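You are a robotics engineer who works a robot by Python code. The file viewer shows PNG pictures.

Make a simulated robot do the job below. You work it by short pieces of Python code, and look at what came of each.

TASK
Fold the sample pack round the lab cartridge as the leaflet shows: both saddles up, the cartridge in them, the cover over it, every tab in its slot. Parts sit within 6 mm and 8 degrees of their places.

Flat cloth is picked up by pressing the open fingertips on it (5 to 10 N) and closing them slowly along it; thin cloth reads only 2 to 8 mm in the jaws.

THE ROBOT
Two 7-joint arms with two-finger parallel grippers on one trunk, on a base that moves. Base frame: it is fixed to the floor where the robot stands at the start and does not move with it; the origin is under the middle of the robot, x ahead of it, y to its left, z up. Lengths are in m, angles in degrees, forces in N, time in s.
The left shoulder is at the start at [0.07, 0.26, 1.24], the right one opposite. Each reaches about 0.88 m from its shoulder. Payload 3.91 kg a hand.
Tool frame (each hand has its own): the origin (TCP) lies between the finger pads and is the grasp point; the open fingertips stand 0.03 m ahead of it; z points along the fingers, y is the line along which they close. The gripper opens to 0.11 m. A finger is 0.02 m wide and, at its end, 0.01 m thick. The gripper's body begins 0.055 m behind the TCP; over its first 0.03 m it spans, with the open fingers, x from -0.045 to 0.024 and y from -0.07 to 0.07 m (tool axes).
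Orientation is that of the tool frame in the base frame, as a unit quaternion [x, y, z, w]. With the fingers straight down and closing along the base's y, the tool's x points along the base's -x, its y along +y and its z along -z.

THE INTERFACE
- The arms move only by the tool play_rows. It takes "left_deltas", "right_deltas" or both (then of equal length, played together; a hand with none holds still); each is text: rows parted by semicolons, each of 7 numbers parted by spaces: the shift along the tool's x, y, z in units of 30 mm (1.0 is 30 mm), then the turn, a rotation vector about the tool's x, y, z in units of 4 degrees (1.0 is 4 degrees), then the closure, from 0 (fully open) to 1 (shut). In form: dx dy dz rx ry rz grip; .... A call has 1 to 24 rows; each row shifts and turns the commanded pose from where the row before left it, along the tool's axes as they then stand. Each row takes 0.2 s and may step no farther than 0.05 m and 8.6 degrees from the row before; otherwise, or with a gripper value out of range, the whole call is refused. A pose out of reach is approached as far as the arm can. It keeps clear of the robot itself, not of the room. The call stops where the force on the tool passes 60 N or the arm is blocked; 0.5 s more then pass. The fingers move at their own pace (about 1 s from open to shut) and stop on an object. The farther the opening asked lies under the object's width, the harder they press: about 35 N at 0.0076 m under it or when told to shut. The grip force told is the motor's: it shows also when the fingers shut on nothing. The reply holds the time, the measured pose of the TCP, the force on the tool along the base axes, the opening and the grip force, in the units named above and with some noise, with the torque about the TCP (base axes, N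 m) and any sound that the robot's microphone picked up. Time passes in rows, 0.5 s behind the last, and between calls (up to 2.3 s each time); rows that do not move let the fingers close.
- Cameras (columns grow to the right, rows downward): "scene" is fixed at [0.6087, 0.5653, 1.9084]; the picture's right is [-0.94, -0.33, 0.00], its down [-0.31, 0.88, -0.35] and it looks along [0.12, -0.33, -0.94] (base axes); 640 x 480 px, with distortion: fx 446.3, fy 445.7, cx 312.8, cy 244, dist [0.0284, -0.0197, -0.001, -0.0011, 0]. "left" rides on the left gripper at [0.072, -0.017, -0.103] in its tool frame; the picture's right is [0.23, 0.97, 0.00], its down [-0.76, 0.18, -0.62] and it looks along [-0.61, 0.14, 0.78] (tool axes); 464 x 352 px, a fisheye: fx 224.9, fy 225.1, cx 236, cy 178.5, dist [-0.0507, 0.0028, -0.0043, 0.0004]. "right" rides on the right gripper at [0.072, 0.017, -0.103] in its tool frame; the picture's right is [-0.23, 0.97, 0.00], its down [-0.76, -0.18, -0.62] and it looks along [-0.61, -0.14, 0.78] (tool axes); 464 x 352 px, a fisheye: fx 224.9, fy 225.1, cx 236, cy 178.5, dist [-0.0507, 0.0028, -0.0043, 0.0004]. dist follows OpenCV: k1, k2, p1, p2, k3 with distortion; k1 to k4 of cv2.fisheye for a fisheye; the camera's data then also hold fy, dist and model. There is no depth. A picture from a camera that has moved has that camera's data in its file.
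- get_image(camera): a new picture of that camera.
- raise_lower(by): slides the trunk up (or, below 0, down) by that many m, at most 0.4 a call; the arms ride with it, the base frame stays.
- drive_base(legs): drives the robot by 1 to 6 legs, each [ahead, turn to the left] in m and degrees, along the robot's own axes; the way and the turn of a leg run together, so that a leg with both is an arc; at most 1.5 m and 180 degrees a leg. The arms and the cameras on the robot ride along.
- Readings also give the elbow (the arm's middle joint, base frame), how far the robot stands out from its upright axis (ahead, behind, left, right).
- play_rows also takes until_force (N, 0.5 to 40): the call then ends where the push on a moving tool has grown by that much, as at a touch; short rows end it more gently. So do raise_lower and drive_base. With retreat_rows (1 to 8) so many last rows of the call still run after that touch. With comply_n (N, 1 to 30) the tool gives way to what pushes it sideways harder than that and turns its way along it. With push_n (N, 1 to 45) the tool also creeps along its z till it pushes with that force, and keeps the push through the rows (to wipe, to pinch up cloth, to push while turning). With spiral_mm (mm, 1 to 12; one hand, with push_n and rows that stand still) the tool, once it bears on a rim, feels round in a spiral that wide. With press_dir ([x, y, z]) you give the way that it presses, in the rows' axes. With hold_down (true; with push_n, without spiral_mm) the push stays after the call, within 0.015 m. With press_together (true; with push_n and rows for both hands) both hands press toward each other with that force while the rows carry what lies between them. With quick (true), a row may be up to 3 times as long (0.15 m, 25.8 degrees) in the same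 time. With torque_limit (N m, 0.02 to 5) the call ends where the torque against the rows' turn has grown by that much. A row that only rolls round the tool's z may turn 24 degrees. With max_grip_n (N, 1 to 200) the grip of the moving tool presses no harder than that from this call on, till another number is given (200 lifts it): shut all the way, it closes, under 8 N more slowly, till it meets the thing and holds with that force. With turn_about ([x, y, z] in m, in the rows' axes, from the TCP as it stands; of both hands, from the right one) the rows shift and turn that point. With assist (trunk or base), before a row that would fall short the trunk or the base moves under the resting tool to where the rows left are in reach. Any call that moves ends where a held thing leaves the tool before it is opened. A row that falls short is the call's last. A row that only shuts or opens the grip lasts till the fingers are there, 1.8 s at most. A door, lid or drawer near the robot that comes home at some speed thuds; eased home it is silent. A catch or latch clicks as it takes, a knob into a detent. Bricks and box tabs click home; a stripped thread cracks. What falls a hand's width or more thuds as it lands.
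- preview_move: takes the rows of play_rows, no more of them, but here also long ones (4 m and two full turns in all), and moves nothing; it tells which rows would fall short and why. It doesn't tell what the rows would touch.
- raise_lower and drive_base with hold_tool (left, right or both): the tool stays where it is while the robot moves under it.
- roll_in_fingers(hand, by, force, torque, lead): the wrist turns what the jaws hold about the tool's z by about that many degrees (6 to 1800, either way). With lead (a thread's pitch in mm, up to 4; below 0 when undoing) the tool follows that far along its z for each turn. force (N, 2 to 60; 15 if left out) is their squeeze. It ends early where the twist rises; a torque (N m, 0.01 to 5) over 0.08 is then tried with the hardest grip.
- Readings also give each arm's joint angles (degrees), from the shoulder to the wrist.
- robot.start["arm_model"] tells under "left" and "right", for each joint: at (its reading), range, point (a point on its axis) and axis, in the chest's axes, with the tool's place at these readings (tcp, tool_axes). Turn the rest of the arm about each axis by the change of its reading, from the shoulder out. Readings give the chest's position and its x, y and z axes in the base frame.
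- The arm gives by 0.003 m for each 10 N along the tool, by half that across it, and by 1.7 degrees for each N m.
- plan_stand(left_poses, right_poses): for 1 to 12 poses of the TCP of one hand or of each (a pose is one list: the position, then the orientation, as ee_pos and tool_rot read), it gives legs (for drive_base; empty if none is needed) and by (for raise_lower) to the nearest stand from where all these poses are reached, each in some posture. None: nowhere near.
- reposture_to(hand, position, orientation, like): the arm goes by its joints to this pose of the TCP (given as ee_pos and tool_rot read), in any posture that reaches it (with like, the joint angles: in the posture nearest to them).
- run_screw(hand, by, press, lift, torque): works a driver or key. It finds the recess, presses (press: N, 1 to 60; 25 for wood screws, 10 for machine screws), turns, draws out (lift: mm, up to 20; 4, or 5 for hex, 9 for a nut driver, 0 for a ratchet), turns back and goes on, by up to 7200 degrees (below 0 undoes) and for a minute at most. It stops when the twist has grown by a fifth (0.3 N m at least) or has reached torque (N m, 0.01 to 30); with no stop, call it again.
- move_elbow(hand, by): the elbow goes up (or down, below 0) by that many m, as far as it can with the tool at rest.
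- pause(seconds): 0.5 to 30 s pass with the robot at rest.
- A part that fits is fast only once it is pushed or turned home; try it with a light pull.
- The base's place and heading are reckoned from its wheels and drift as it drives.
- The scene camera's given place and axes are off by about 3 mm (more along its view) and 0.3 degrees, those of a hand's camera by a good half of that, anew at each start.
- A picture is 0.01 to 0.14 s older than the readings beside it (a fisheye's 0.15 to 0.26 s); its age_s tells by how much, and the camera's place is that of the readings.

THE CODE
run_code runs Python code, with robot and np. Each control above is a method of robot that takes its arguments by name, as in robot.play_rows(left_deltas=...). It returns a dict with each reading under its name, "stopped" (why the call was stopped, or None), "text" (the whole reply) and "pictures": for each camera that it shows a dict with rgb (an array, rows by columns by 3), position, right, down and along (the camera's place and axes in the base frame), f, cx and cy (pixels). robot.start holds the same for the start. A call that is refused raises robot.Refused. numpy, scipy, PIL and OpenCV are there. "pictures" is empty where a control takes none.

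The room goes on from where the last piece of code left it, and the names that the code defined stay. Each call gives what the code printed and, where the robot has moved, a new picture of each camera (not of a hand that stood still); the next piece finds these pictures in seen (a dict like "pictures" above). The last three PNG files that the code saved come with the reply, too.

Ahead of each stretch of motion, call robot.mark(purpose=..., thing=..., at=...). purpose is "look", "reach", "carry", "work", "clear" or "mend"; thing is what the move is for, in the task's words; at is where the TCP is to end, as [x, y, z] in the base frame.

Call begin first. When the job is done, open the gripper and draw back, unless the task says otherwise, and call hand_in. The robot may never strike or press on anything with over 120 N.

Request:
begin()

```text
The code runs in /workdir/runs/start0.
t: 0.0
left_ee_pos: [0.5113, 0.3756, 1.1229]
left_tool_rot: [0.0, 1.0, 0.001, 0.0]
left_ft_force: [0.1, 1.1, 0.2]
left_ft_torque: [0.03, 0.04, 0.0]
left_width: 0.1102
left_gripper_force: 0.0
left_joint angles: [125.8, 45.2, -118.6, 101.0, -83.6, 23.6, 140.9]
left_elbow: [0.3094, 0.5115, 1.396]
right_ee_pos: [0.5265, -0.0323, 1.1931]
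right_tool_rot: [0.0, 1.0, 0.0, 0.001]
right_ft_force: [-0.1, -0.6, 0.2]
right_ft_torque: [0.0, -0.04, 0.01]
right_width: 0.11
right_gripper_force: 0.1
right_joint angles: [141.5, -5.5, -136.7, 88.8, -37.4, 52.1, -172.4]
right_elbow: [0.3183, -0.1999, 1.5187]
trunk travel left (down, up): [-0.75, 0.19]
robot x, y, heading: [-0.0015, -0.0025, 0.0]
stands out: [0.573, 0.284, 0.591, 0.323]
chest position: [-0.0007, -0.0005, 1.2389]
chest axes: [[1.0, 0.0, -0.0002], [0.0, 1.0, -0.0002], [0.0002, 0.0002, 1.0]]
at 0 s; pictures: scene, right, left
```

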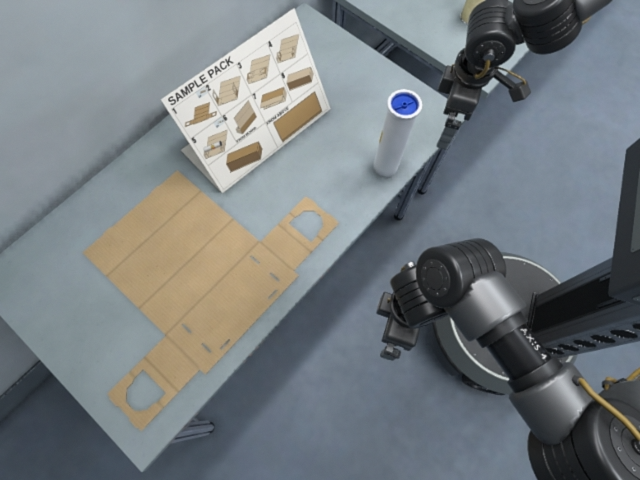

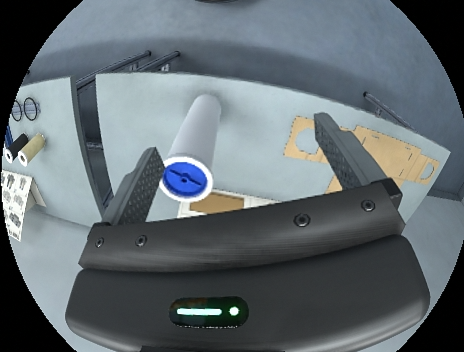

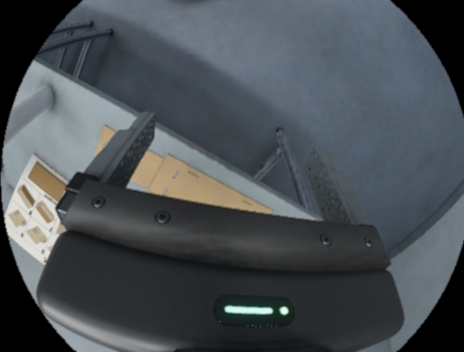

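```python
from PIL import Image
import cv2, os
print(robot.start.keys())
pics=robot.start['pictures']
for k,p in pics.items():
    print(k,{a:(b if a!='rgb' else b.shape) for a,b in p.items()})
print(robot.start['arm_model'])
def crop(rgb,box,s,name):
    im=Image.fromarray(rgb).crop(box); im=im.resize((int(im.width*s),int(im.height*s)),Image.LANCZOS); im.save(name)
sc=pics['scene']['rgb']
crop(sc,(150,0,350,200),5,'a.png')
crop(sc,(70,160,350,440),4,'b.png')
print(os.listdir('.'))
```

```text
dict_keys(['stopped', 'text', 't', 'left_ee_pos', 'left_tool_rot', 'left_ft_force', 'left_ft_torque', 'left_width', 'left_gripper_force', 'left_joint angles', 'left_elbow', 'right_ee_pos', 'right_tool_rot', 'right_ft_force', 'right_ft_torque', 'right_width', 'right_gripper_force', 'right_joint angles', 'right_elbow', 'trunk travel left (down, up)', 'robot x, y, heading', 'stands out', 'chest position', 'chest axes', 'pictures', 'arm_model'])
scene {'position': array([0.6087, 0.5653, 1.9084]), 'right': array([-0.943 , -0.3327,  0.    ]), 'down': array([-0.3114,  0.8826, -0.3521]), 'along': array([ 0.1172, -0.3321, -0.936 ]), 'f': 446.3, 'cx': 312.8, 'cy': 244.0, 'fy': 445.7, 'dist': array([ 0.0284, -0.0197, -0.001 , -0.0011,  0.    ]), 'model': 'radial', 'age_s': 0.105, 'rgb': (480, 640, 3)}
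right {'position': array([ 0.4545, -0.0166,  1.2959]), 'right': array([0.2277, 0.9737, 0.0011]), 'down': array([ 0.7604, -0.1785,  0.6245]), 'along': array([ 0.6083, -0.1414, -0.781 ]), 'f': 224.9, 'cx': 236.0, 'cy': 178.5, 'fy': 225.1, 'dist': array([-0.0507,  0.0028, -0.0043,  0.0004]), 'model': 'fisheye', 'age_s': 0.202, 'rgb': (352, 464, 3)}
left {'position': array([0.4384, 0.3551, 1.2259]), 'right': array([-2.279e-01,  9.737e-01, -1.000e-04]), 'down': array([0.7614, 0.1782, 0.6233]), 'along': array([ 0.6069,  0.142 , -0.782 ]), 'f': 224.9, 'cx': 236.0, 'cy': 178.5, 'fy': 225.1, 'dist': array([-0.0507,  0.0028, -0.0043,  0.0004]), 'model': 'fisheye', 'age_s': 0.233, 'rgb': (352, 464, 3)}
{'left': {'at': [125.82, 45.16, -118.56, 100.97, -83.65, 23.65, 140.89], 'range': [[-66.0, 170.0], [-23.0, 147.0], [-147.0, 147.0], [2.0, 144.0], [-84.0, 84.0], [-115.0, 115.0], [-172.0, 172.0]], 'point': [[0.0698, 0.1876, 0.0001], [0.0698, 0.2599, 0.0001], [0.1347, 0.3404, 0.047], [0.3105, 0.509, 0.1556], [0.486, 0.3545, 0.1445], [0.5101, 0.3741, 0.0735], [0.5101, 0.3741, 0.0185]], 'axis': [[0.0, -1.0, -0.0002], [-0.5853, -0.0001, 0.8108], [-0.5718, -0.709, -0.4129], [0.2393, 0.3373, -0.9105], [-0.7107, -0.5781, -0.4009], [-0.6311, 0.7757, 0.0001], [0.0002, 0.0001, 1.0]], 'slides': [False, False, False, False, False, False, False], 'tcp': [0.5101, 0.3741, -0.1165], 'tool_axes': [[-1.0, -0.0004, 0.0002], [-0.0004, 1.0, -0.0001], [-0.0002, -0.0001, -1.0]]}, 'right': {'at': [141.51, -5.45, -136.66, 88.81, -37.43, 52.13, -172.43], 'range': [[-66.0, 170.0], [-23.0, 147.0], [-147.0, 147.0], [2.0, 144.0], [-84.0, 84.0], [-115.0, 115.0], [-172.0, 172.0]], 'point': [[0.0698, -0.188, 0.0001], [0.0698, -0.2604, 0.0], [0.1401, -0.2496, 0.0885], [0.3206, -0.2033, 0.2793], [0.4651, -0.0418, 0.1907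], [0.5258, -0.0337, 0.1431], [0.5258, -0.0337, 0.0881]], 'axis': [[0.0, -1.0, -0.0002], [0.7828, 0.0001, -0.6223], [0.6194, 0.0949, 0.7793], [-0.5803, 0.7239, 0.3731], [0.6083, 0.0807, 0.7896], [-0.1317, 0.9913, 0.0001], [0.0002, 0.0002, -1.0]], 'slides': [False, False, False, False, False, False, False], 'tcp': [0.5258, -0.0337, -0.0469], 'tool_axes': [[-1.0, 0.0001, -0.0002], [0.0001, 1.0, 0.0002], [0.0002, 0.0002, -1.0]]}}
['now.json', '.link', '.new', 'a.png', '.mark', '.shown', 'printed.txt', 'pics', 'b.png']
at 0 s; pictures: a.png, b.png
```

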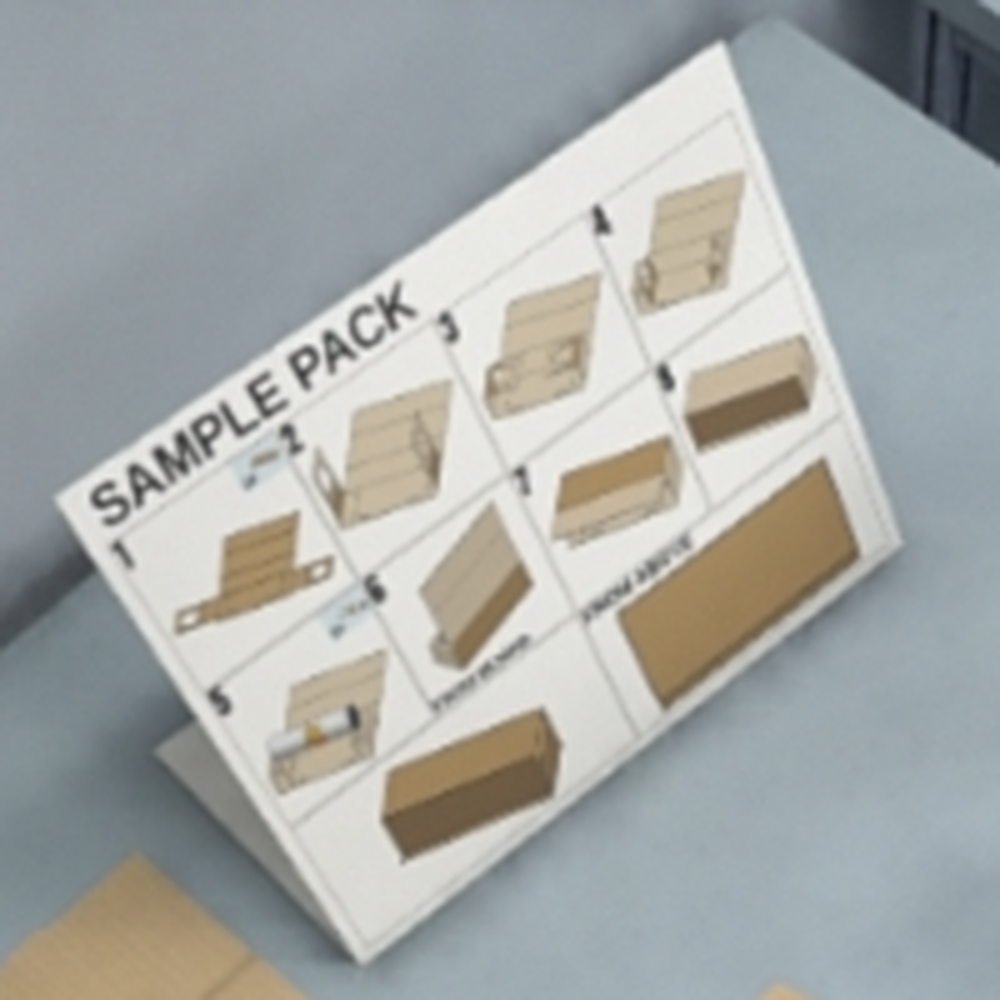

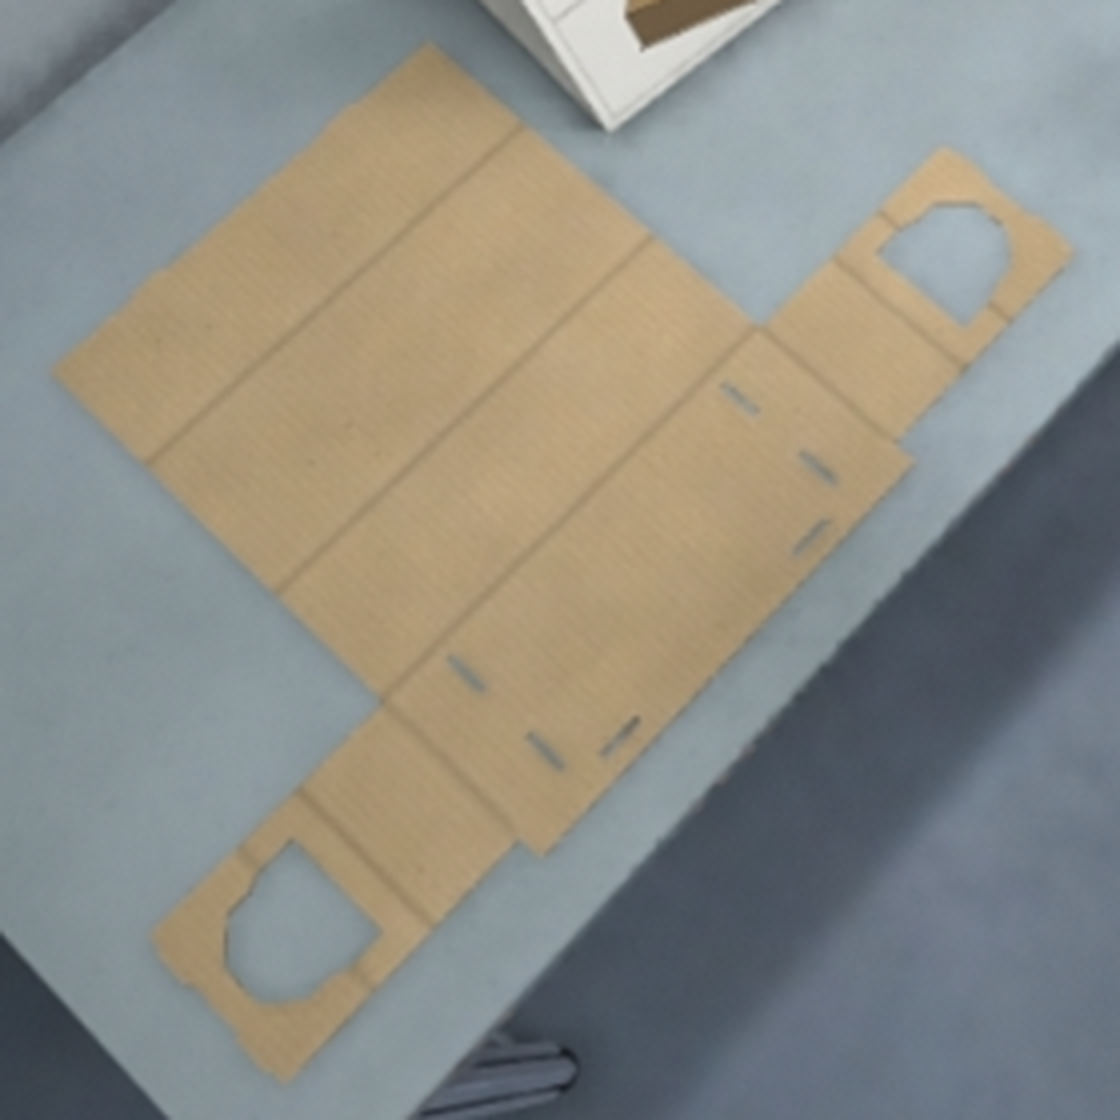

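```python
def grab(cam,n=6):
    acc=[];p=None
    for i in range(n):
        r=robot.get_image(camera=cam); p=r['pictures'][cam]; acc.append(p['rgb'].astype(np.float32))
    p=dict(p); p['rgb']=np.clip(np.mean(acc,0),0,255).astype(np.uint8); p['f32']=np.mean(acc,0); return p
S0=grab('scene',12); R0=grab('right',6); L0=grab('left',6)
print(S0['position'],R0['position'],L0['position'])
src=np.float32([[150+57/5,497/5],[150+722/5,41/5],[150+905/5,545/5],[150+360/5,965/5]])-0.5
W,H=1400,1000
M=cv2.getPerspectiveTransform(src,np.float32([[0,0],[W,0],[W,H],[0,H]]))
im=cv2.warpPerspective(S0['f32'],M,(W,H),flags=cv2.INTER_LANCZOS4)
bl=cv2.GaussianBlur(im,(0,0),7)
Image.fromarray(np.clip(im+1.0*(im-bl),0,255).astype(np.uint8)).save('a.png')
crop(R0['rgb'],(0,0,464,352),3,'b.png')
crop(L0['rgb'],(0,0,464,352),3,'c.png')
```

```text
[0.6087 0.5653 1.9084] [ 0.4545 -0.0166  1.2959] [0.4384 0.3551 1.2259]
at 0 s; pictures: a.png, b.png, c.png
```

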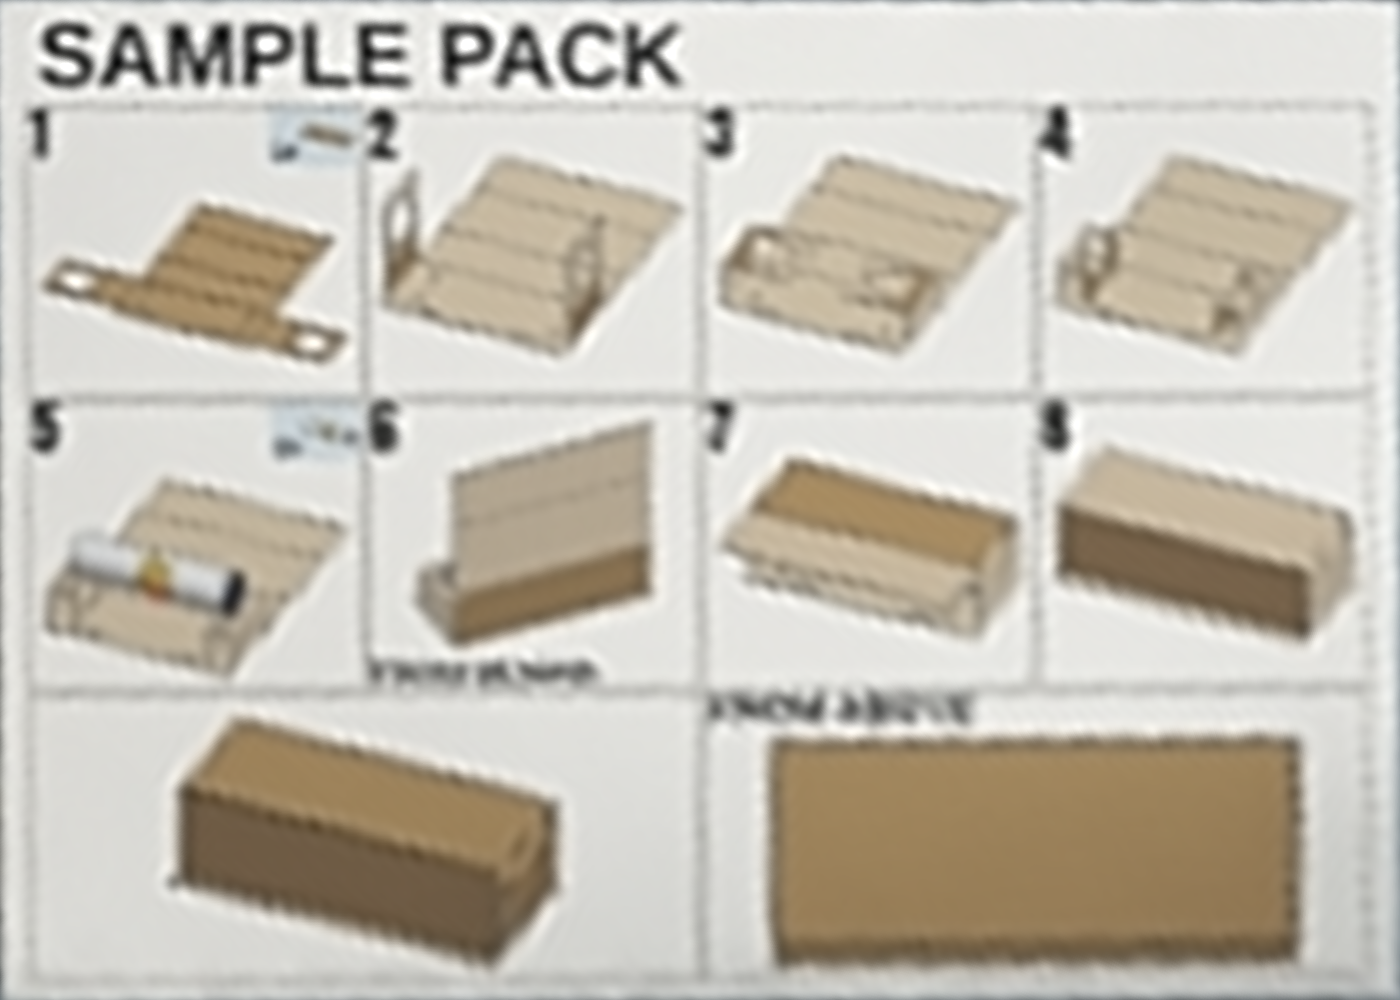

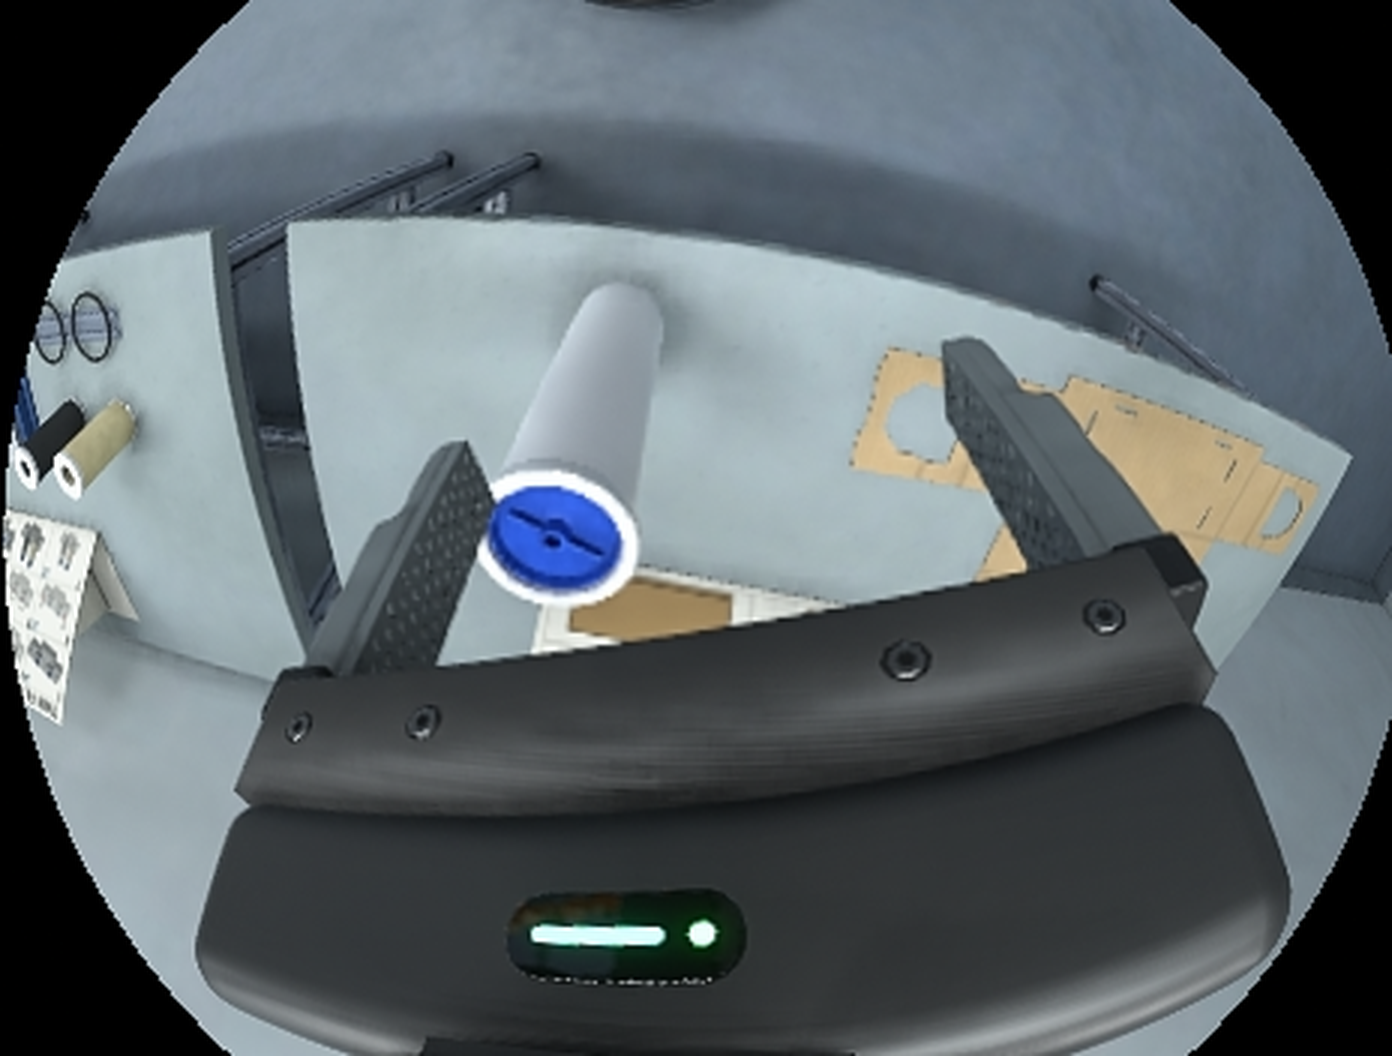

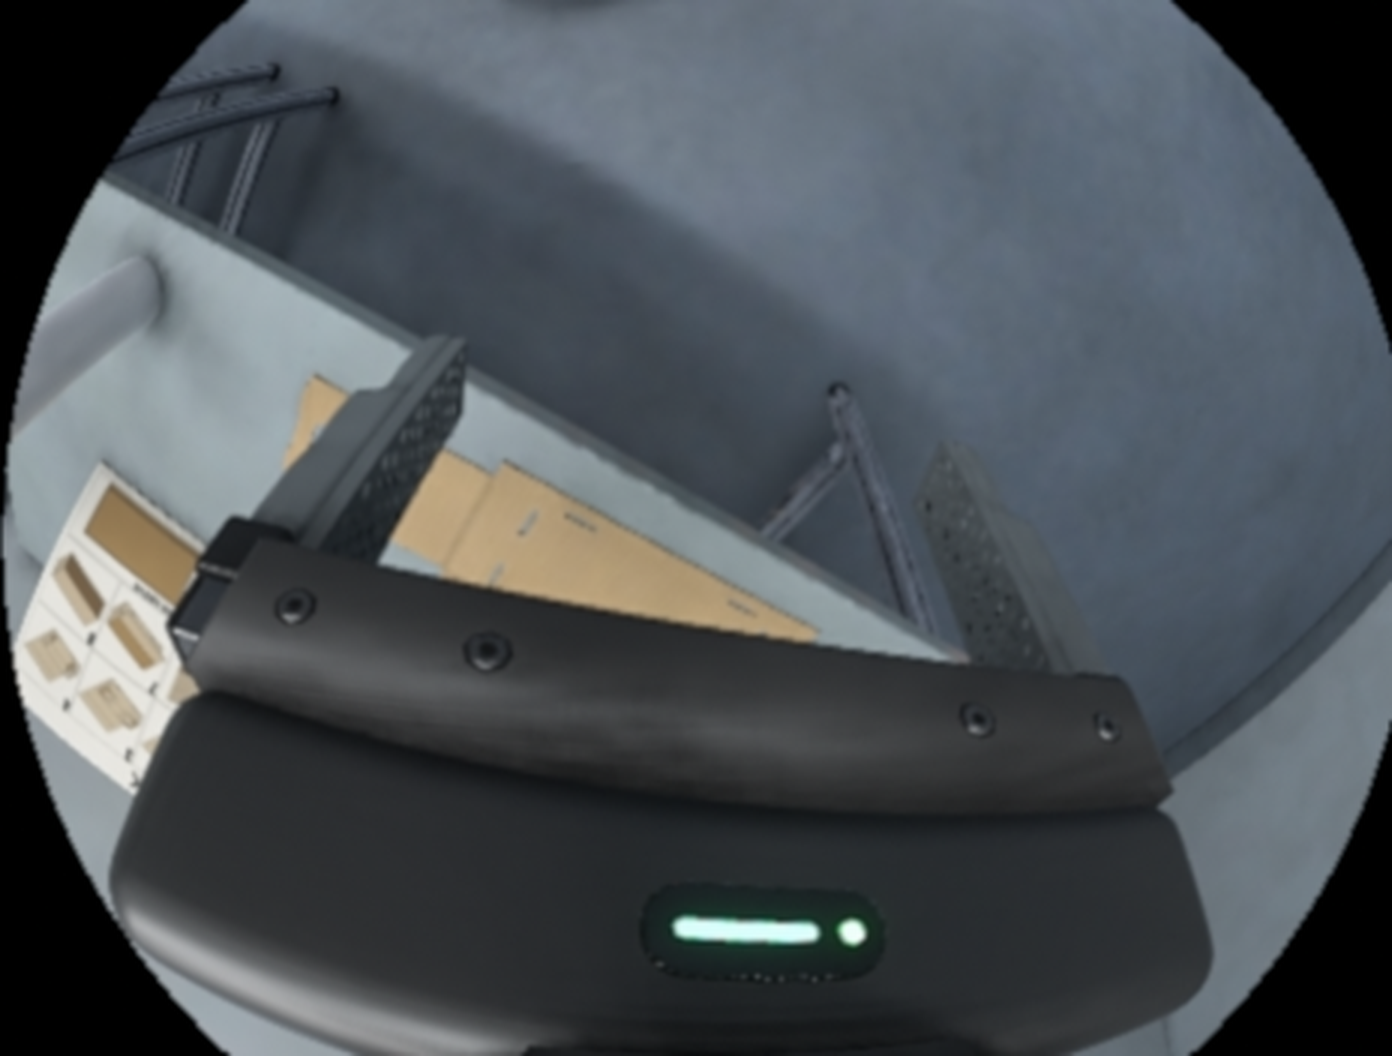

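```python
from scipy.spatial.transform import Rotation as Rot
from scipy.optimize import least_squares
np.set_printoptions(precision=4,suppress=True,linewidth=150)
def KD(p): return np.array([[p['f'],0,p['cx']],[0,p['fy'],p['cy']],[0,0,1.]]),np.array(p['dist'],float)
def Rc(p): return np.array([p['right'],p['down'],p['along']],float)
def ray(p,uv):
    K,D=KD(p); a=np.array(uv,float).reshape(-1,1,2)
    n=cv2.fisheye.undistortPoints(a,K,D) if p['model']=='fisheye' else cv2.undistortPoints(a,K,D)
    n=n.reshape(-1,2); d=np.c_[n,np.ones(len(n))]@Rc(p); d/=np.linalg.norm(d,axis=1)[:,None]
    return d if np.ndim(uv)>1 else d[0]
def proj(p,X):
    X=np.array(X,float); sh=X.shape[:-1]; c=(X.reshape(-1,3)-p['position'])@Rc(p).T
    K,D=KD(p)
    if p['model']=='fisheye':
        r=np.hypot(c[:,0],c[:,1])+1e-12; th=np.arctan2(r,c[:,2]); td=th*(1+D[0]*th**2+D[1]*th**4+D[2]*th**6+D[3]*th**8)
        x=c[:,0]/r*td;y=c[:,1]/r*td
        bad=th>1.4; x[bad]=-99;y[bad]=-99
    else:
        a=c[:,0]/c[:,2];b=c[:,1]/c[:,2];r2=a*a+b*b;k=1+D[0]*r2+D[1]*r2*r2+D[4]*r2**3
        x=a*k+2*D[2]*a*b+D[3]*(r2+2*a*a);y=b*k+D[2]*(r2+2*b*b)+2*D[3]*a*b
    return np.c_[K[0,0]*x+K[0,2],K[1,1]*y+K[1,2]].reshape(sh+(2,))
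def onz(p,uv,z):
    d=ray(p,uv); t=(z-p['position'][2])/d[...,2]; return p['position']+d*np.asarray(t)[...,None]
def tri(obs):
    A=np.zeros((3,3));b=np.zeros(3)
    for p,uv in obs:
        d=ray(p,uv);P=np.eye(3)-np.outer(d,d);A+=P;b+=P@p['position']
    X=np.linalg.solve(A,b); return X,[np.round(proj(p,X)-uv,1) for p,uv in obs]
s=lambda x,y:(70+x/4-.5,160+y/4-.5)
h=lambda x,y:(x/3-.5,y/3-.5)
print(tri([(S0,s(915,460)),(R0,h(1070,376)),(L0,h(505,459))]))
print(tri([(S0,s(1076,255)),(R0,h(888,348)),(L0,h(315,374))]))
print(tri([(S0,s(945,146)),(R0,h(851,466))]))
print(tri([(S0,s(543,857)),(R0,h(1264,446)),(L0,h(818,632))]))
print(tri([(S0,s(812,537)),(R0,h(1127,410)),(L0,h(580,522))]))
print(tri([(S0,s(620,737)),(R0,h(1224,445)),(L0,h(742,608))]))
print('table corner',tri([(S0,(142,471)),(R0,h(1352,457))]))
print('cart top',tri([(S0,(404,103)),(R0,h(555,535))]))
print('leaflet',tri([(S0,(150+905/5-.5,545/5-.5)),(L0,h(103,462))]))
```

```text
(array([0.7521, 0.2588, 0.7744]), [array([2. , 1.3]), array([-1.2,  0.9]), array([0.8, 1.6])])
(array([0.6989, 0.0809, 0.7726]), [array([1.8, 0.6]), array([-0.9,  1.1]), array([1. , 1.1])])
(array([0.8151, 0.0345, 0.7709]), [array([0.7, 1.4]), array([-0.7,  1.4])])
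(array([0.8796, 0.5703, 0.7767]), [array([1.7, 1. ]), array([-0.8,  1.2]), array([0.9, 0.4])])
(array([0.7975, 0.3297, 0.7787]), [array([1.9, 0.7]), array([-1.1,  1. ]), array([1.3, 1.1])])
(array([0.8642, 0.4887, 0.778 ]), [array([1.7, 0.9]), array([-1. ,  0.9]), array([1. , 0.9])])
table corner (array([0.9274, 0.8101, 0.7791]), [array([1., 1.]), array([-0.2,  0.7])])
cart top (array([ 0.6314, -0.1362,  1.0493]), [array([0. , 1.6]), array([-1.6,  2. ])])
leaflet (array([ 0.8465, -0.2788,  0.7692]), [array([ 0.7, -0.5]), array([0.5, 0.3])])
at 0 s; pictures: none, as the robot has not moved
```

```python
ZT=0.775
a=onz(S0,s(915,460),ZT); b=onz(S0,s(543,857),ZT); c=onz(S0,s(760,326),ZT); d=onz(S0,s(385,699),ZT)
print(a,b,c,d,np.linalg.norm(a-b),np.linalg.norm(c-d))
e=(b-a)+(d-c); print(np.degrees(np.arctan2(e[1],e[0]))-90)
YAW=np.arctan2(e[1],e[0])-np.pi/2
O=(a+b+c+d)/4
def setframe(o,yaw):
    global O,YAW,RB
    O=np.array(o,float);YAW=yaw;RB=Rot.from_euler('z',yaw).as_matrix()
setframe(O,YAW)
def W_(q): return O+np.array(q,float)@RB.T
def B_(X): return (np.array(X,float)-O)@RB
from PIL import ImageDraw
def ortho(p,xr,yr,z=0,res=0.0005,name='a.png',grid=0.02,lines=True):
    xs=np.arange(xr[1],xr[0],-res); ys=np.arange(yr[1],yr[0],-res)
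    X,Y=np.meshgrid(xs,ys,indexing='ij'); uv=proj(p,W_(np.stack([X,Y,np.full_like(X,z)],-1))).astype(np.float32)
    im=cv2.remap(p['rgb'],uv[...,0],uv[...,1],cv2.INTER_CUBIC)
    I=Image.fromarray(im); dr=ImageDraw.Draw(I,'RGBA')
    for x in np.arange(np.ceil(xr[0]/grid)*grid,xr[1],grid):
        v=(xr[1]-x)/res; dr.line([(0,v),(I.width if lines else 8,v)],fill=(255,0,0,50 if lines else 255)); dr.text((0,v),'%d'%round(x*1000),fill=(255,255,0,255))
    for y in np.arange(np.ceil(yr[0]/grid)*grid,yr[1],grid):
        u=(yr[1]-y)/res; dr.line([(u,0),(u,I.height if lines else 8)],fill=(255,0,0,50 if lines else 255)); dr.text((u,0),'%d'%round(y*1000),fill=(255,255,0,255))
    if name: I.save(name)
    return im
ortho(S0,(-0.15,0.45),(-0.7,0.5),res=0.0008,grid=0.05);
ortho(S0,(-0.1,0.1),(0.05,0.4),res=0.00025,name='b.png',lines=False);
ortho(S0,(-0.1,0.1),(-0.4,-0.05),res=0.00025,name='c.png',lines=False);
print(O)
```

```text
[0.7582 0.2574 0.775 ] [0.885  0.5695 0.775 ] [0.8901 0.2031 0.775 ] [1.018  0.5148 0.775 ] 0.3369728325409614 0.33686493798891415
-22.207995225108093
[0.8878 0.3862 0.775 ]
at 0 s; pictures: a.png, b.png, c.png
```

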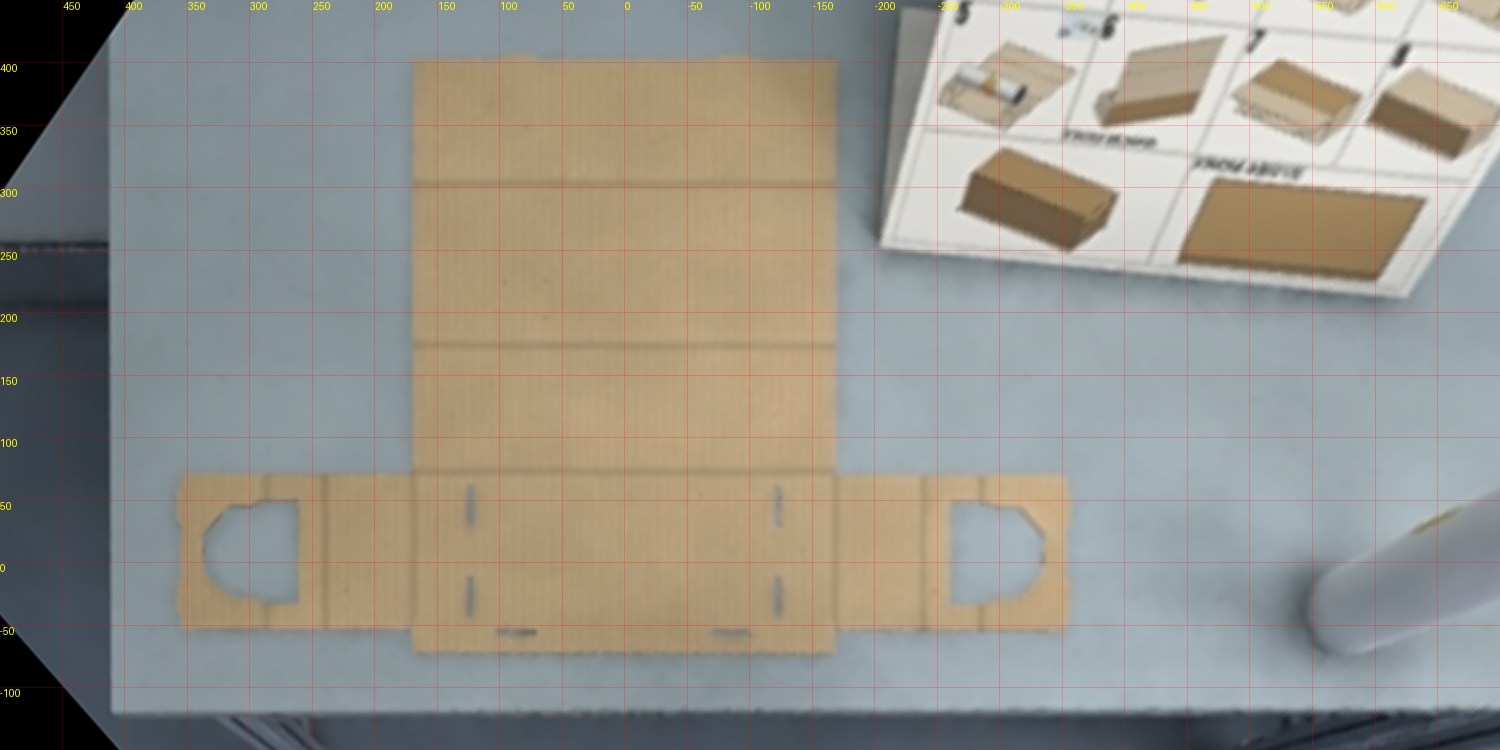

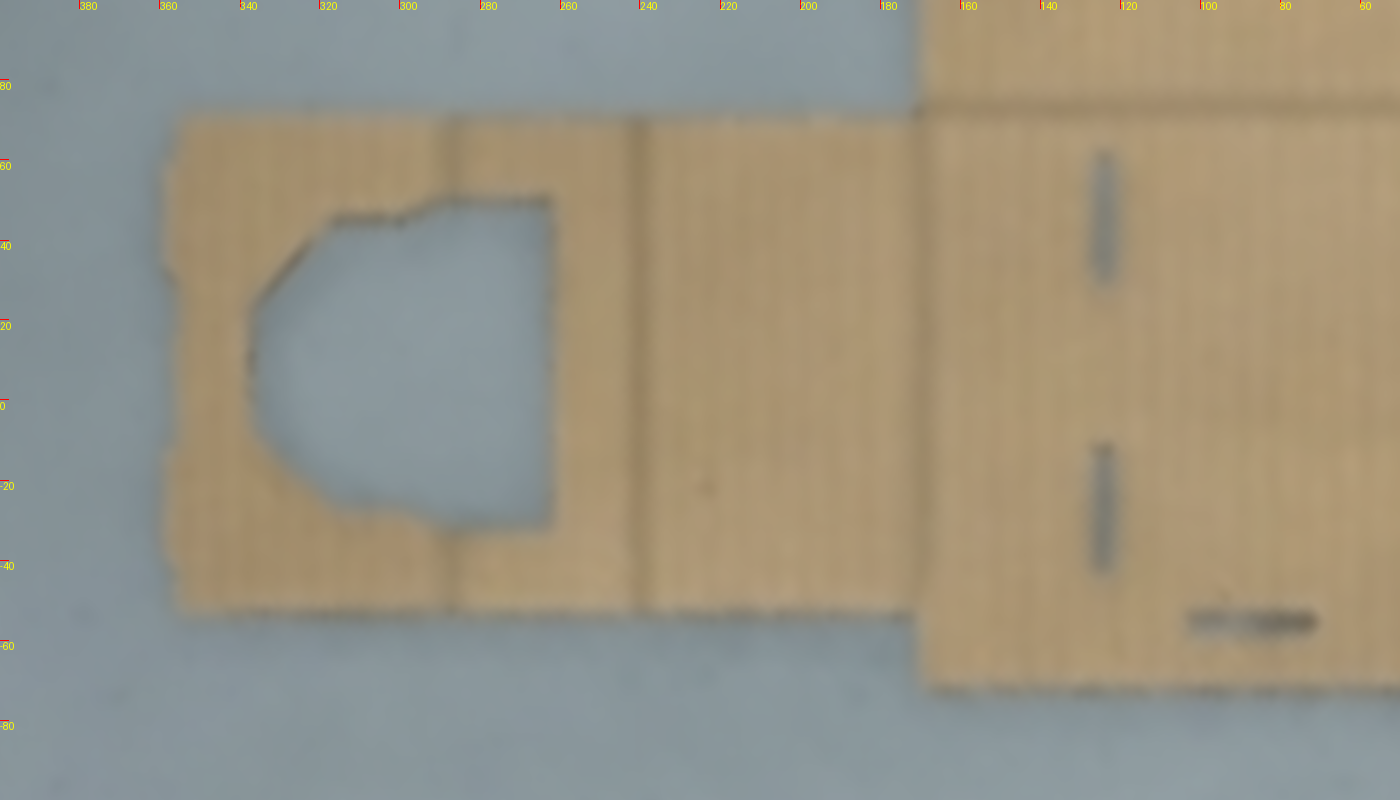

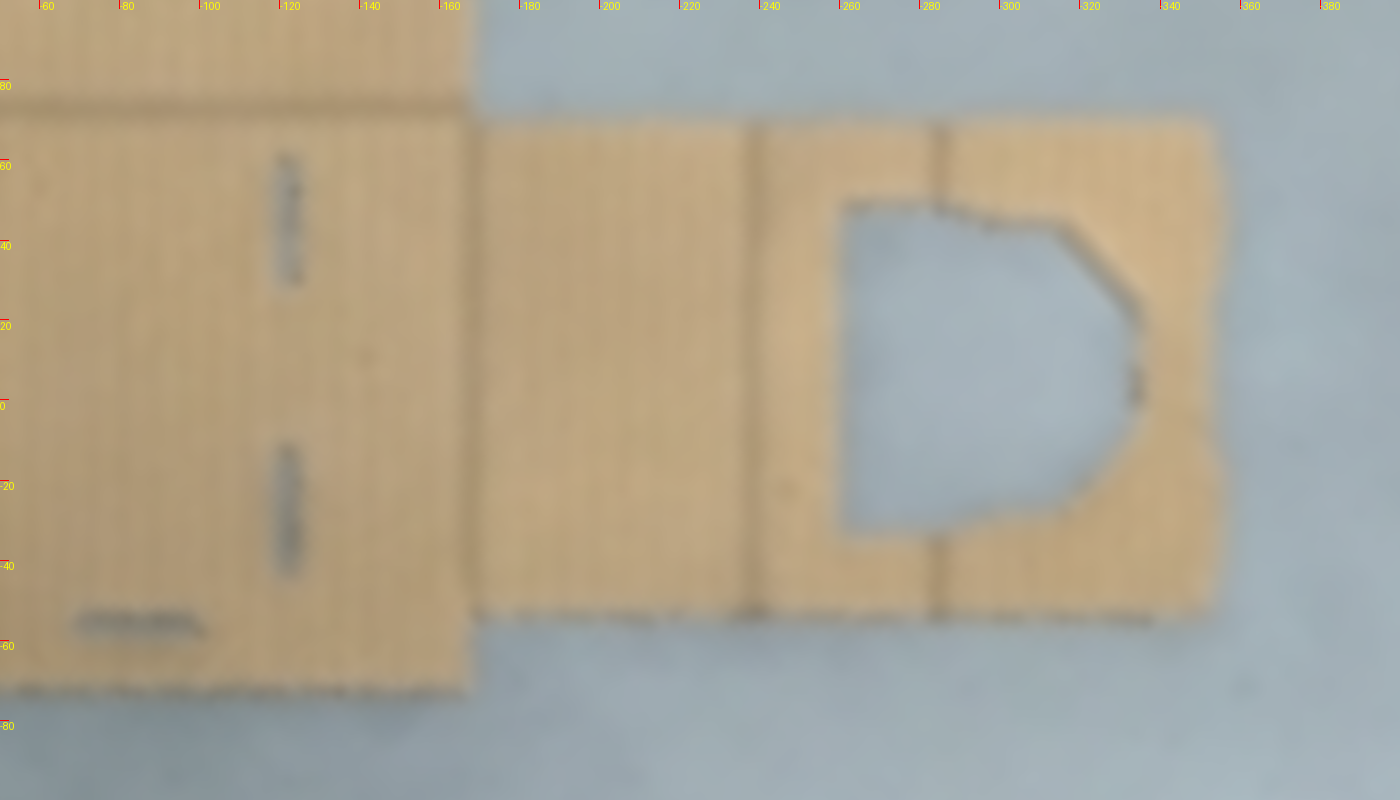

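```python
setframe(W_([0,0.0012,0]),YAW)
AM=robot.start['arm_model']
def rodr(a,t):
    K=np.array([[0,-a[2],a[1]],[a[2],0,-a[0]],[-a[1],a[0],0]]); return np.eye(3)+np.sin(t)*K+(1-np.cos(t))*K@K
AMn={h:dict(at=np.array(AM[h]['at']),rng=np.array(AM[h]['range']),pt=np.array(AM[h]['point']),ax=np.array([np.array(a)/np.linalg.norm(a) for a in AM[h]['axis']]),tcp=np.array(AM[h]['tcp']),R=np.array(AM[h]['tool_axes']).T) for h in AM}
def fk(h,q):
    m=AMn[h];R=np.eye(3);t=np.zeros(3);P=[];A=[]
    for i in range(7):
        P.append(R@m['pt'][i]+t);A.append(R@m['ax'][i])
        Ri=rodr(m['ax'][i],np.radians(q[i]-m['at'][i])); t=t+R@(m['pt'][i]-Ri@m['pt'][i]); R=R@Ri
    return R@m['tcp']+t,R@m['R'],np.array(P),np.array(A)
def ik(h,p,R,q0,it=60,null=0.05):
    m=AMn[h];q=np.array(q0,float);mid=m['rng'].mean(1);hw=(m['rng'][:,1]-m['rng'][:,0])/2
    for k in range(it):
        pp,RR,P,A=fk(h,q); e=np.r_[p-pp,0.3*Rot.from_matrix(R@RR.T).as_rotvec()]
        J=np.r_[np.cross(A,pp-P).T,0.3*A.T]; Jp=J.T@np.linalg.inv(J@J.T+1e-4*np.eye(6))
        u=(q-mid)/hw; g=-u**5*3
        dq=Jp@e+(null*(np.eye(7)-Jp@J)@g if k<it-10 else 0)
        dq*=min(1,0.3/(np.abs(dq).max()+1e-9)); q=np.clip(q+np.degrees(dq),m['rng'][:,0],m['rng'][:,1])
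    pp,RR,P,A=fk(h,q); return q,np.linalg.norm(np.r_[p-pp,0.3*Rot.from_matrix(R@RR.T).as_rotvec()])
def Rxz(x,z):
    z=np.array(z,float);z/=np.linalg.norm(z);x=np.array(x,float);x-=z*(x@z);x/=np.linalg.norm(x);return np.c_[x,np.cross(z,x),z]
Rx=lambda d:Rot.from_euler('x',d,degrees=True).as_matrix()
Ry=lambda d:Rot.from_euler('y',d,degrees=True).as_matrix()
Rz=lambda d:Rot.from_euler('z',d,degrees=True).as_matrix()
def chain(th,L=(0.070,0.046,0.035),y0=0.169):
    a=np.radians(np.cumsum(th)); return y0+np.dot(L,np.cos(a)),np.dot(L,np.sin(a))
rng=np.random.default_rng(0)
for h,sg in(('right',-1),('left',1)):
  for cam in (1,-1):
    xr,zc=-0.70,1.15
    sols=[]
    for tr in range(8):
        q=rng.uniform(AMn[h]['rng'][:,0],AMn[h]['rng'][:,1]); qs=[];ok=True
        for t in np.linspace(0,90,10):
            y,z=chain([t,t,t]); R=Rx(sg*3*t)@Rxz([0,sg*cam,0],[1,0,0])
            q,e=ik(h,np.array([-0.154-xr,sg*y,ZT+z-zc]),R,q,it=80 if t==0 else 30); qs.append(q)
            if e>0.002: ok=False;break
        print(h,cam,ok,len(qs),qs[0].round(),qs[-1].round(),fk(h,qs[0])[2][3].round(2)) if len(qs)>1 else None
print(B_(onz(S0,(142,471),ZT)),B_(onz(S0,(305,4),ZT)),B_(onz(S0,(0,254),ZT)))
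print('wall',onz(L0,(1180/3,770/3),0),onz(L0,(1385/3,545/3),0))
```

```text
right 1 False 4 [ -8.   1.  12. 104. -12.  -6. -86.] [   5.   27.  -38.  122.   42.  -29. -172.] [ 0.05 -0.27 -0.38]
right 1 False 4 [ -7.   0.  13. 104. -13.  -6. -87.] [   4.   27.  -37.  122.   41.  -29. -172.] [ 0.05 -0.27 -0.38]
right 1 False 4 [ -8.   4.   8. 104.  -8.  -6. -84.] [   5.   28.  -39.  122.   43.  -29. -172.] [ 0.05 -0.29 -0.38]
right 1 False 5 [ -8.  19. -12. 104.  14.  -6. -75.] [  26.   33.  -74.  121.   75.  -35. -172.] [ 0.05 -0.38 -0.36]
right -1 False 10 [ -8.   2.  11. 104. -11.  -6.  94.] [  19.   17.  -73.  102.   71.  -23. -172.] [ 0.05 -0.28 -0.38]
left 1 False 5 [ -6.  25. -21. 103.  24.  -7. -70.] [  27.   33.  -76.  121.   76.  -35. -172.] [ 0.06  0.41 -0.35]
left 1 False 5 [ 10.  41. -57. 101.  53. -14. -58.] [  29.   33.  -78.  121.   78.  -35. -172.] [ 0.14  0.49 -0.3 ]
left 1 False 5 [ -6.  24. -20. 103.  22.  -7. -71.] [  27.   33.  -75.  121.   76.  -35. -172.] [ 0.06  0.4  -0.35]
left -1 False 10 [ -9.   8.   3. 104.  -1.  -6.  98.] [  19.   17.  -73.  102.   71.  -23. -172.] [ 0.05  0.31 -0.37]
left -1 False 10 [ -7.  -1.  14. 104. -14.  -6.  93.] [  19.   17.  -73.  102.   71.  -23. -172.] [ 0.05  0.26 -0.38]
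left -1 False 10 [ -9.   9.   2. 104.  -0.  -6.  99.] [  19.   17.  -73.  102.   71.  -23. -172.] [ 0.04  0.32 -0.37]
[-0.1196  0.4075  0.    ] [ 0.5512 -0.8887  0.    ] [0.5598 0.315  0.    ]
wall [2.2995 3.1856 0.    ] [0.7784 3.4173 0.    ]
at 0 s; pictures: none, as the robot has not moved
```

```python
def swivel(h,q):
    _,_,P,_=fk(h,q); S=P[1];E=P[3];Wc=P[5]; n=(Wc-S)/np.linalg.norm(Wc-S)
    dn=np.array([0,0,-1.]);dn-=n*(dn@n);dn/=np.linalg.norm(dn); out=np.cross(n,dn)*(1 if h=='left' else -1)
    return np.degrees(np.arctan2((E-S)@out,(E-S)@dn))
def iksw(h,p,R,sw,q0,it=40):
    m=AMn[h];q=np.array(q0,float)
    for k in range(it):
        pp,RR,P,A=fk(h,q); s0=swivel(h,q)
        e=np.r_[p-pp,0.3*Rot.from_matrix(R@RR.T).as_rotvec(),0.1*np.radians((sw-s0+180)%360-180)]
        if np.linalg.norm(e)<2e-4:break
        js=[0.1*((swivel(h,q+np.eye(7)[i]*0.1)-s0+180)%360-180)/0.1 if i<4 else 0 for i in range(7)]
        J=np.r_[np.cross(A,pp-P).T,0.3*A.T,[js]]; dq=J.T@np.linalg.solve(J@J.T+1e-5*np.eye(7),e)
        dq*=min(1,0.5/(np.abs(dq).max()+1e-9)); q=q+np.degrees(dq)
    q=(q+180)%360-180
    if abs(q[4])>90: q[4]-=180*np.sign(q[4]);q[5]*=-1;q[6]=(q[6]+360)%360-180
    return q,np.linalg.norm(e)
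print(swivel('left',AMn['left']['at']),swivel('right',AMn['right']['at']))
h='right';sg=-1
for zc in (1.24,1.12,1.0):
  for xr in (-0.70,):
    print('zc',zc,'xr',xr)
    for t in (0,45,90):
        q=np.array([-8,2,11,104,-11,-6,94.])
        y,z=chain([t,t,t]); R=Rx(sg*3*t)@Rxz([0,-sg,0],[1,0,0])
        for sw in (0,30,60,90,120,150):
            q,e=iksw(h,np.array([-0.154-xr,sg*y,ZT+z-zc]),R,sw,q); print('  t',t,'sw',sw,q.round(),round(e,3))
```

```text
120.49993169123842 163.26358572173967
zc 1.24 xr -0.7
  t 0 sw 0 [ -5.  -1.  16.  85. -16.  10.  87.] 0.0
  t 0 sw 30 [ -5.  17. -17.  85.  19.  10. 109.] 0.0
  t 0 sw 60 [  7.  32. -55.  81.  50.  -0. 129.] 0.0
  t 0 sw 90 [ 27.  36. -97.  75.  75. -18. 145.] 0.0
  t 0 sw 120 [  44.   30. -136.   68.  -87.   41.  -24.] 0.0
  t 0 sw 150 [  31.   12.  -34.   11.   31. -139.  139.] 0.0
  t 45 sw 0 [ -6.   2. -18. 109.  18. -12. -49.] 0.0
  t 45 sw 30 [  6.  21. -48. 107.  49. -17. -37.] 0.0
  t 45 sw 60 [ 27.  29. -85. 104.  77. -27. -28.] 0.0
  t 45 sw 90 [  48.   25. -121.  100.  -76.   40.  157.] 0.0
  t 45 sw 120 [  57.   10.   69.  -73.  -72. -126. -177.] 0.0
  t 45 sw 150 [  58.   -9.   26.  -61.  -45.  -89. -118.] 0.071
  t 90 sw 0 [  -1.    1.  -34.   88.   34.    3. -177.] 0.0
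  t 90 sw 30 [  13.   13.  -67.   83.   63.  -10. -160.] 0.0
  t 90 sw 60 [  31.   15. -101.   77.   85.  -29. -148.] 0.0
  t 90 sw 90 [  44.    9. -133.   70.  -76.   53.   40.] 0.0
  t 90 sw 120 [  55.    5. -119.   75.   90.  123. -145.] 0.0
  t 90 sw 150 [  73.   -6. -165.   89.    4. -108.  -20.] 0.0
zc 1.12 xr -0.7
  t 0 sw 0 [ -7.  -2.  16. 109. -16. -12.  94.] 0.0
  t 0 sw 30 [ -7.  21. -13. 109.  16. -12. 106.] 0.0
  t 0 sw 60 [  5.  40. -48. 108.  46. -17. 118.] 0.0
  t 0 sw 90 [ 33.  47. -95. 105.  75. -26. 127.] 0.0
  t 0 sw 120 [  57.   39. -138.  100.  -78.   39.  -47.] 0.0
  t 0 sw 150 [  61.   21.   53.  -73.  -70. -128.  -22.] 0.0
  t 45 sw 0 [ -0.   1. -20. 126.  24. -34. -58.] 0.0
  t 45 sw 30 [ 13.  21. -49. 126.  58. -36. -54.] 0.0
  t 45 sw 60 [ 37.  30. -86. 125. -90.  39. 129.] 0.0
  t 45 sw 90 [  59.   25. -119.  123.  -59.   43.  129.] 0.0
  t 45 sw 120 [  83.   29. -118.  126.  -57. -114.  126.] 0.0
  t 45 sw 150 [ 101.   11. -155.  126.  -14. -112.  120.] 0.0
  t 90 sw 0 [ -0.   1. -35. 110.  36. -16. 169.] 0.0
  t 90 sw 30 [ 16.  15. -65. 108.  66. -24. 179.] 0.0
  t 90 sw 60 [ 37.  19. -98. 104. -86.  35.   6.] 0.0
  t 90 sw 90 [  50.    8.   53.  -77.   78.  -53. -149.] 0.0
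  t 90 sw 120 [ 62. -15.  53. -65. -51. -93.  76.] 0.097
  t 90 sw 150 [  60.  -12.    0.  -64.   34.  -93. -150.] 0.067
zc 1.0 xr -0.7
  t 0 sw 0 [ -1.  -1.  18. 127. -22. -34. 102.] 0.0
  t 0 sw 30 [ -2.  24. -10. 127.  13. -34. 107.] 0.0
  t 0 sw 60 [ 11.  46. -45. 126.  47. -35. 111.] 0.0
  t 0 sw 90 [ 46.  54. -98. 125.  80. -38. 114.] 0.0
  t 0 sw 120 [  73.   43. -144.  124.  -69.   42.  -65.] 0.0
  t 0 sw 150 [  81.   26. -169.  123.  -40.   45.  -67.] 0.0
  t 45 sw 0 [ 18.  -3. -29. 138.  57. -56. -89.] 0.0
  t 45 sw 30 [ 36.  14. -58. 140. -83.  52.  85.] 0.0
  t 45 sw 60 [ 56.  21. -86. 141. -54.  48.  86.] 0.0
  t 45 sw 90 [  73.   40.  -79.  138.  -55. -102.   91.] 0.0
  t 45 sw 120 [ 103.   34. -123.  138.  -25. -104.   97.] 0.0
  t 45 sw 150 [ 121.   14. -157.  138.    5. -104.  104.] 0.0
  t 90 sw 0 [  8.  -3. -38. 126.  49. -35. 151.] 0.0
  t 90 sw 30 [ 27.  12. -66. 125.  82. -38. 154.] 0.0
  t 90 sw 60 [ 48.  15. -95. 124. -67.  42. -25.] 0.0
  t 90 sw 90 [  65.    9. -120.  122.  -39.   46.  -27.] 0.0
  t 90 sw 120 [  91.   18. -125.  126.  -25. -112.  -32.] 0.0
  t 90 sw 150 [ 107.   -1. -158.  126.   19. -112.  -38.] 0.0
at 0 s; pictures: none, as the robot has not moved
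```

```python
from scipy.spatial.transform import Slerp
ST=dict(robot.start)
def pose(h,r=None):
    r=r or ST; return np.array(r[h+'_ee_pos'],float),Rot.from_quat(r[h+'_tool_rot']).as_matrix()
def torows(p0,R0,pts):
    out=[]
    for p,R,g in pts:
        d=R0.T@(p-p0)/0.03; w=np.degrees(Rot.from_matrix(R0.T@R).as_rotvec())/4
        out.append(' '.join('%.5f'%v for v in (*d,*w))+' %.4f'%g); p0,R0=p,R
    return '; '.join(out)
def G(w): return float(np.clip(1-w/0.11,0,1))
for h,sg in(('right',-1),('left',1)):
  for cam in (1,-1):
    xr=-0.70
    p0,R0=pose(h); pts=[]
    for t in np.linspace(0,90,10):
        y,z=chain([t,t,t]); R=Rx(sg*3*t)@Rxz([0,sg*cam,0],[1,0,0])
        pts.append((np.array([-0.154-xr,sg*y,ZT+z]),R,0))
    r=robot.preview_move(**{h+'_deltas':torows(p0,R0,pts)})
    print(h,cam,r['text'])
print(r.keys())
```

```text
right 1 right hand would fall short: row 1, 2, 3, 4, 5, 6, 7, 8, 9, 10 (row 1: joint 3, 7 at its end (1 is at the shoulder); short by 0.457 m and 108.0 degrees; another posture of the arm reaches the last pose; with assist the robot looks for a place from which the rows are in reach)
right -1 right hand would fall short: row 1, 2, 3, 4, 5, 6, 7, 8, 9, 10 (row 1: joint 7 at its end (1 is at the shoulder); short by 0.246 m and 58.0 degrees; another posture of the arm reaches the last pose; with assist the robot looks for a place from which the rows are in reach)
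left 1 left hand would fall short: row 1, 2, 3, 4, 5, 6, 7 (row 1: joint 3, 5 at its end (1 is at the shoulder); short by 0.151 m and 51.0 degrees; another posture of the arm reaches the last pose; with assist the robot looks for a place from which the rows are in reach)
left -1 every row is in reach
dict_keys(['stopped', 'text', 'every row is in reach', 'pictures'])
at 0 s; pictures: scene
```

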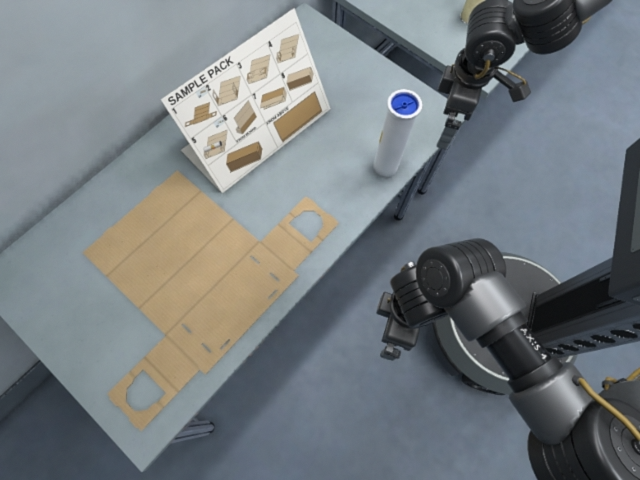

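```python
def upd(r):
    global ST
    ST=dict(ST); ST.update({k:v for k,v in r.items() if k!='pictures'}); return r
tg=W_([-0.61,0,0])[:2]; cur=np.array(ST['robot x, y, heading'][:2]); d=tg-cur
a1=np.degrees(np.arctan2(d[1],d[0]))
legs=[[0,float(a1)],[float(np.linalg.norm(d)),0],[0,float(np.degrees(YAW)-a1)]]
print(tg,legs)
robot.mark(purpose='reach',thing='sample pack',at=[float(v) for v in W_([0.03,0.05,0.03])])
r=upd(robot.drive_base(legs=legs)); print(r['text'])
```

```text
[0.3235 0.6179] [[0, 62.34940466914727], [0.7003716398238369, 0], [0, -84.55739989425535]]
t: 10.6
left_ee_pos: [0.9218, 0.7755, 1.1229]
left_tool_rot: [0.189, 0.982, -0.001, 0.0]
left_ft_force: [-0.4, -0.5, 0.2]
left_ft_torque: [0.0, -0.01, 0.0]
left_width: 0.1102
left_gripper_force: 0.0
left_joint angles: [125.7, 45.2, -118.4, 100.9, -83.7, 23.6, 140.9]
left_elbow: [0.7857, 0.9724, 1.3963]
right_ee_pos: [0.7858, 0.3911, 1.1912]
right_tool_rot: [0.188, 0.982, 0.0, 0.0]
right_ft_force: [0.2, 0.6, -0.9]
right_ft_torque: [-0.01, -0.02, 0.01]
right_width: 0.11
right_gripper_force: 0.0
right_joint angles: [141.5, -5.5, -136.7, 88.8, -37.4, 52.1, -172.4]
right_elbow: [0.5316, 0.3084, 1.5177]
trunk travel left (down, up): [-0.75, 0.19]
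robot x, y, heading: [0.3097, 0.6167, -21.6]
stands out: [0.574, 0.284, 0.591, 0.323]
chest position: [0.3081, 0.6162, 1.2405]
chest axes: [[0.9293, -0.3694, -0.0003], [0.3694, 0.9293, 0.0001], [0.0002, -0.0002, 1.0]]
at 11 s; pictures: scene, right, left
```

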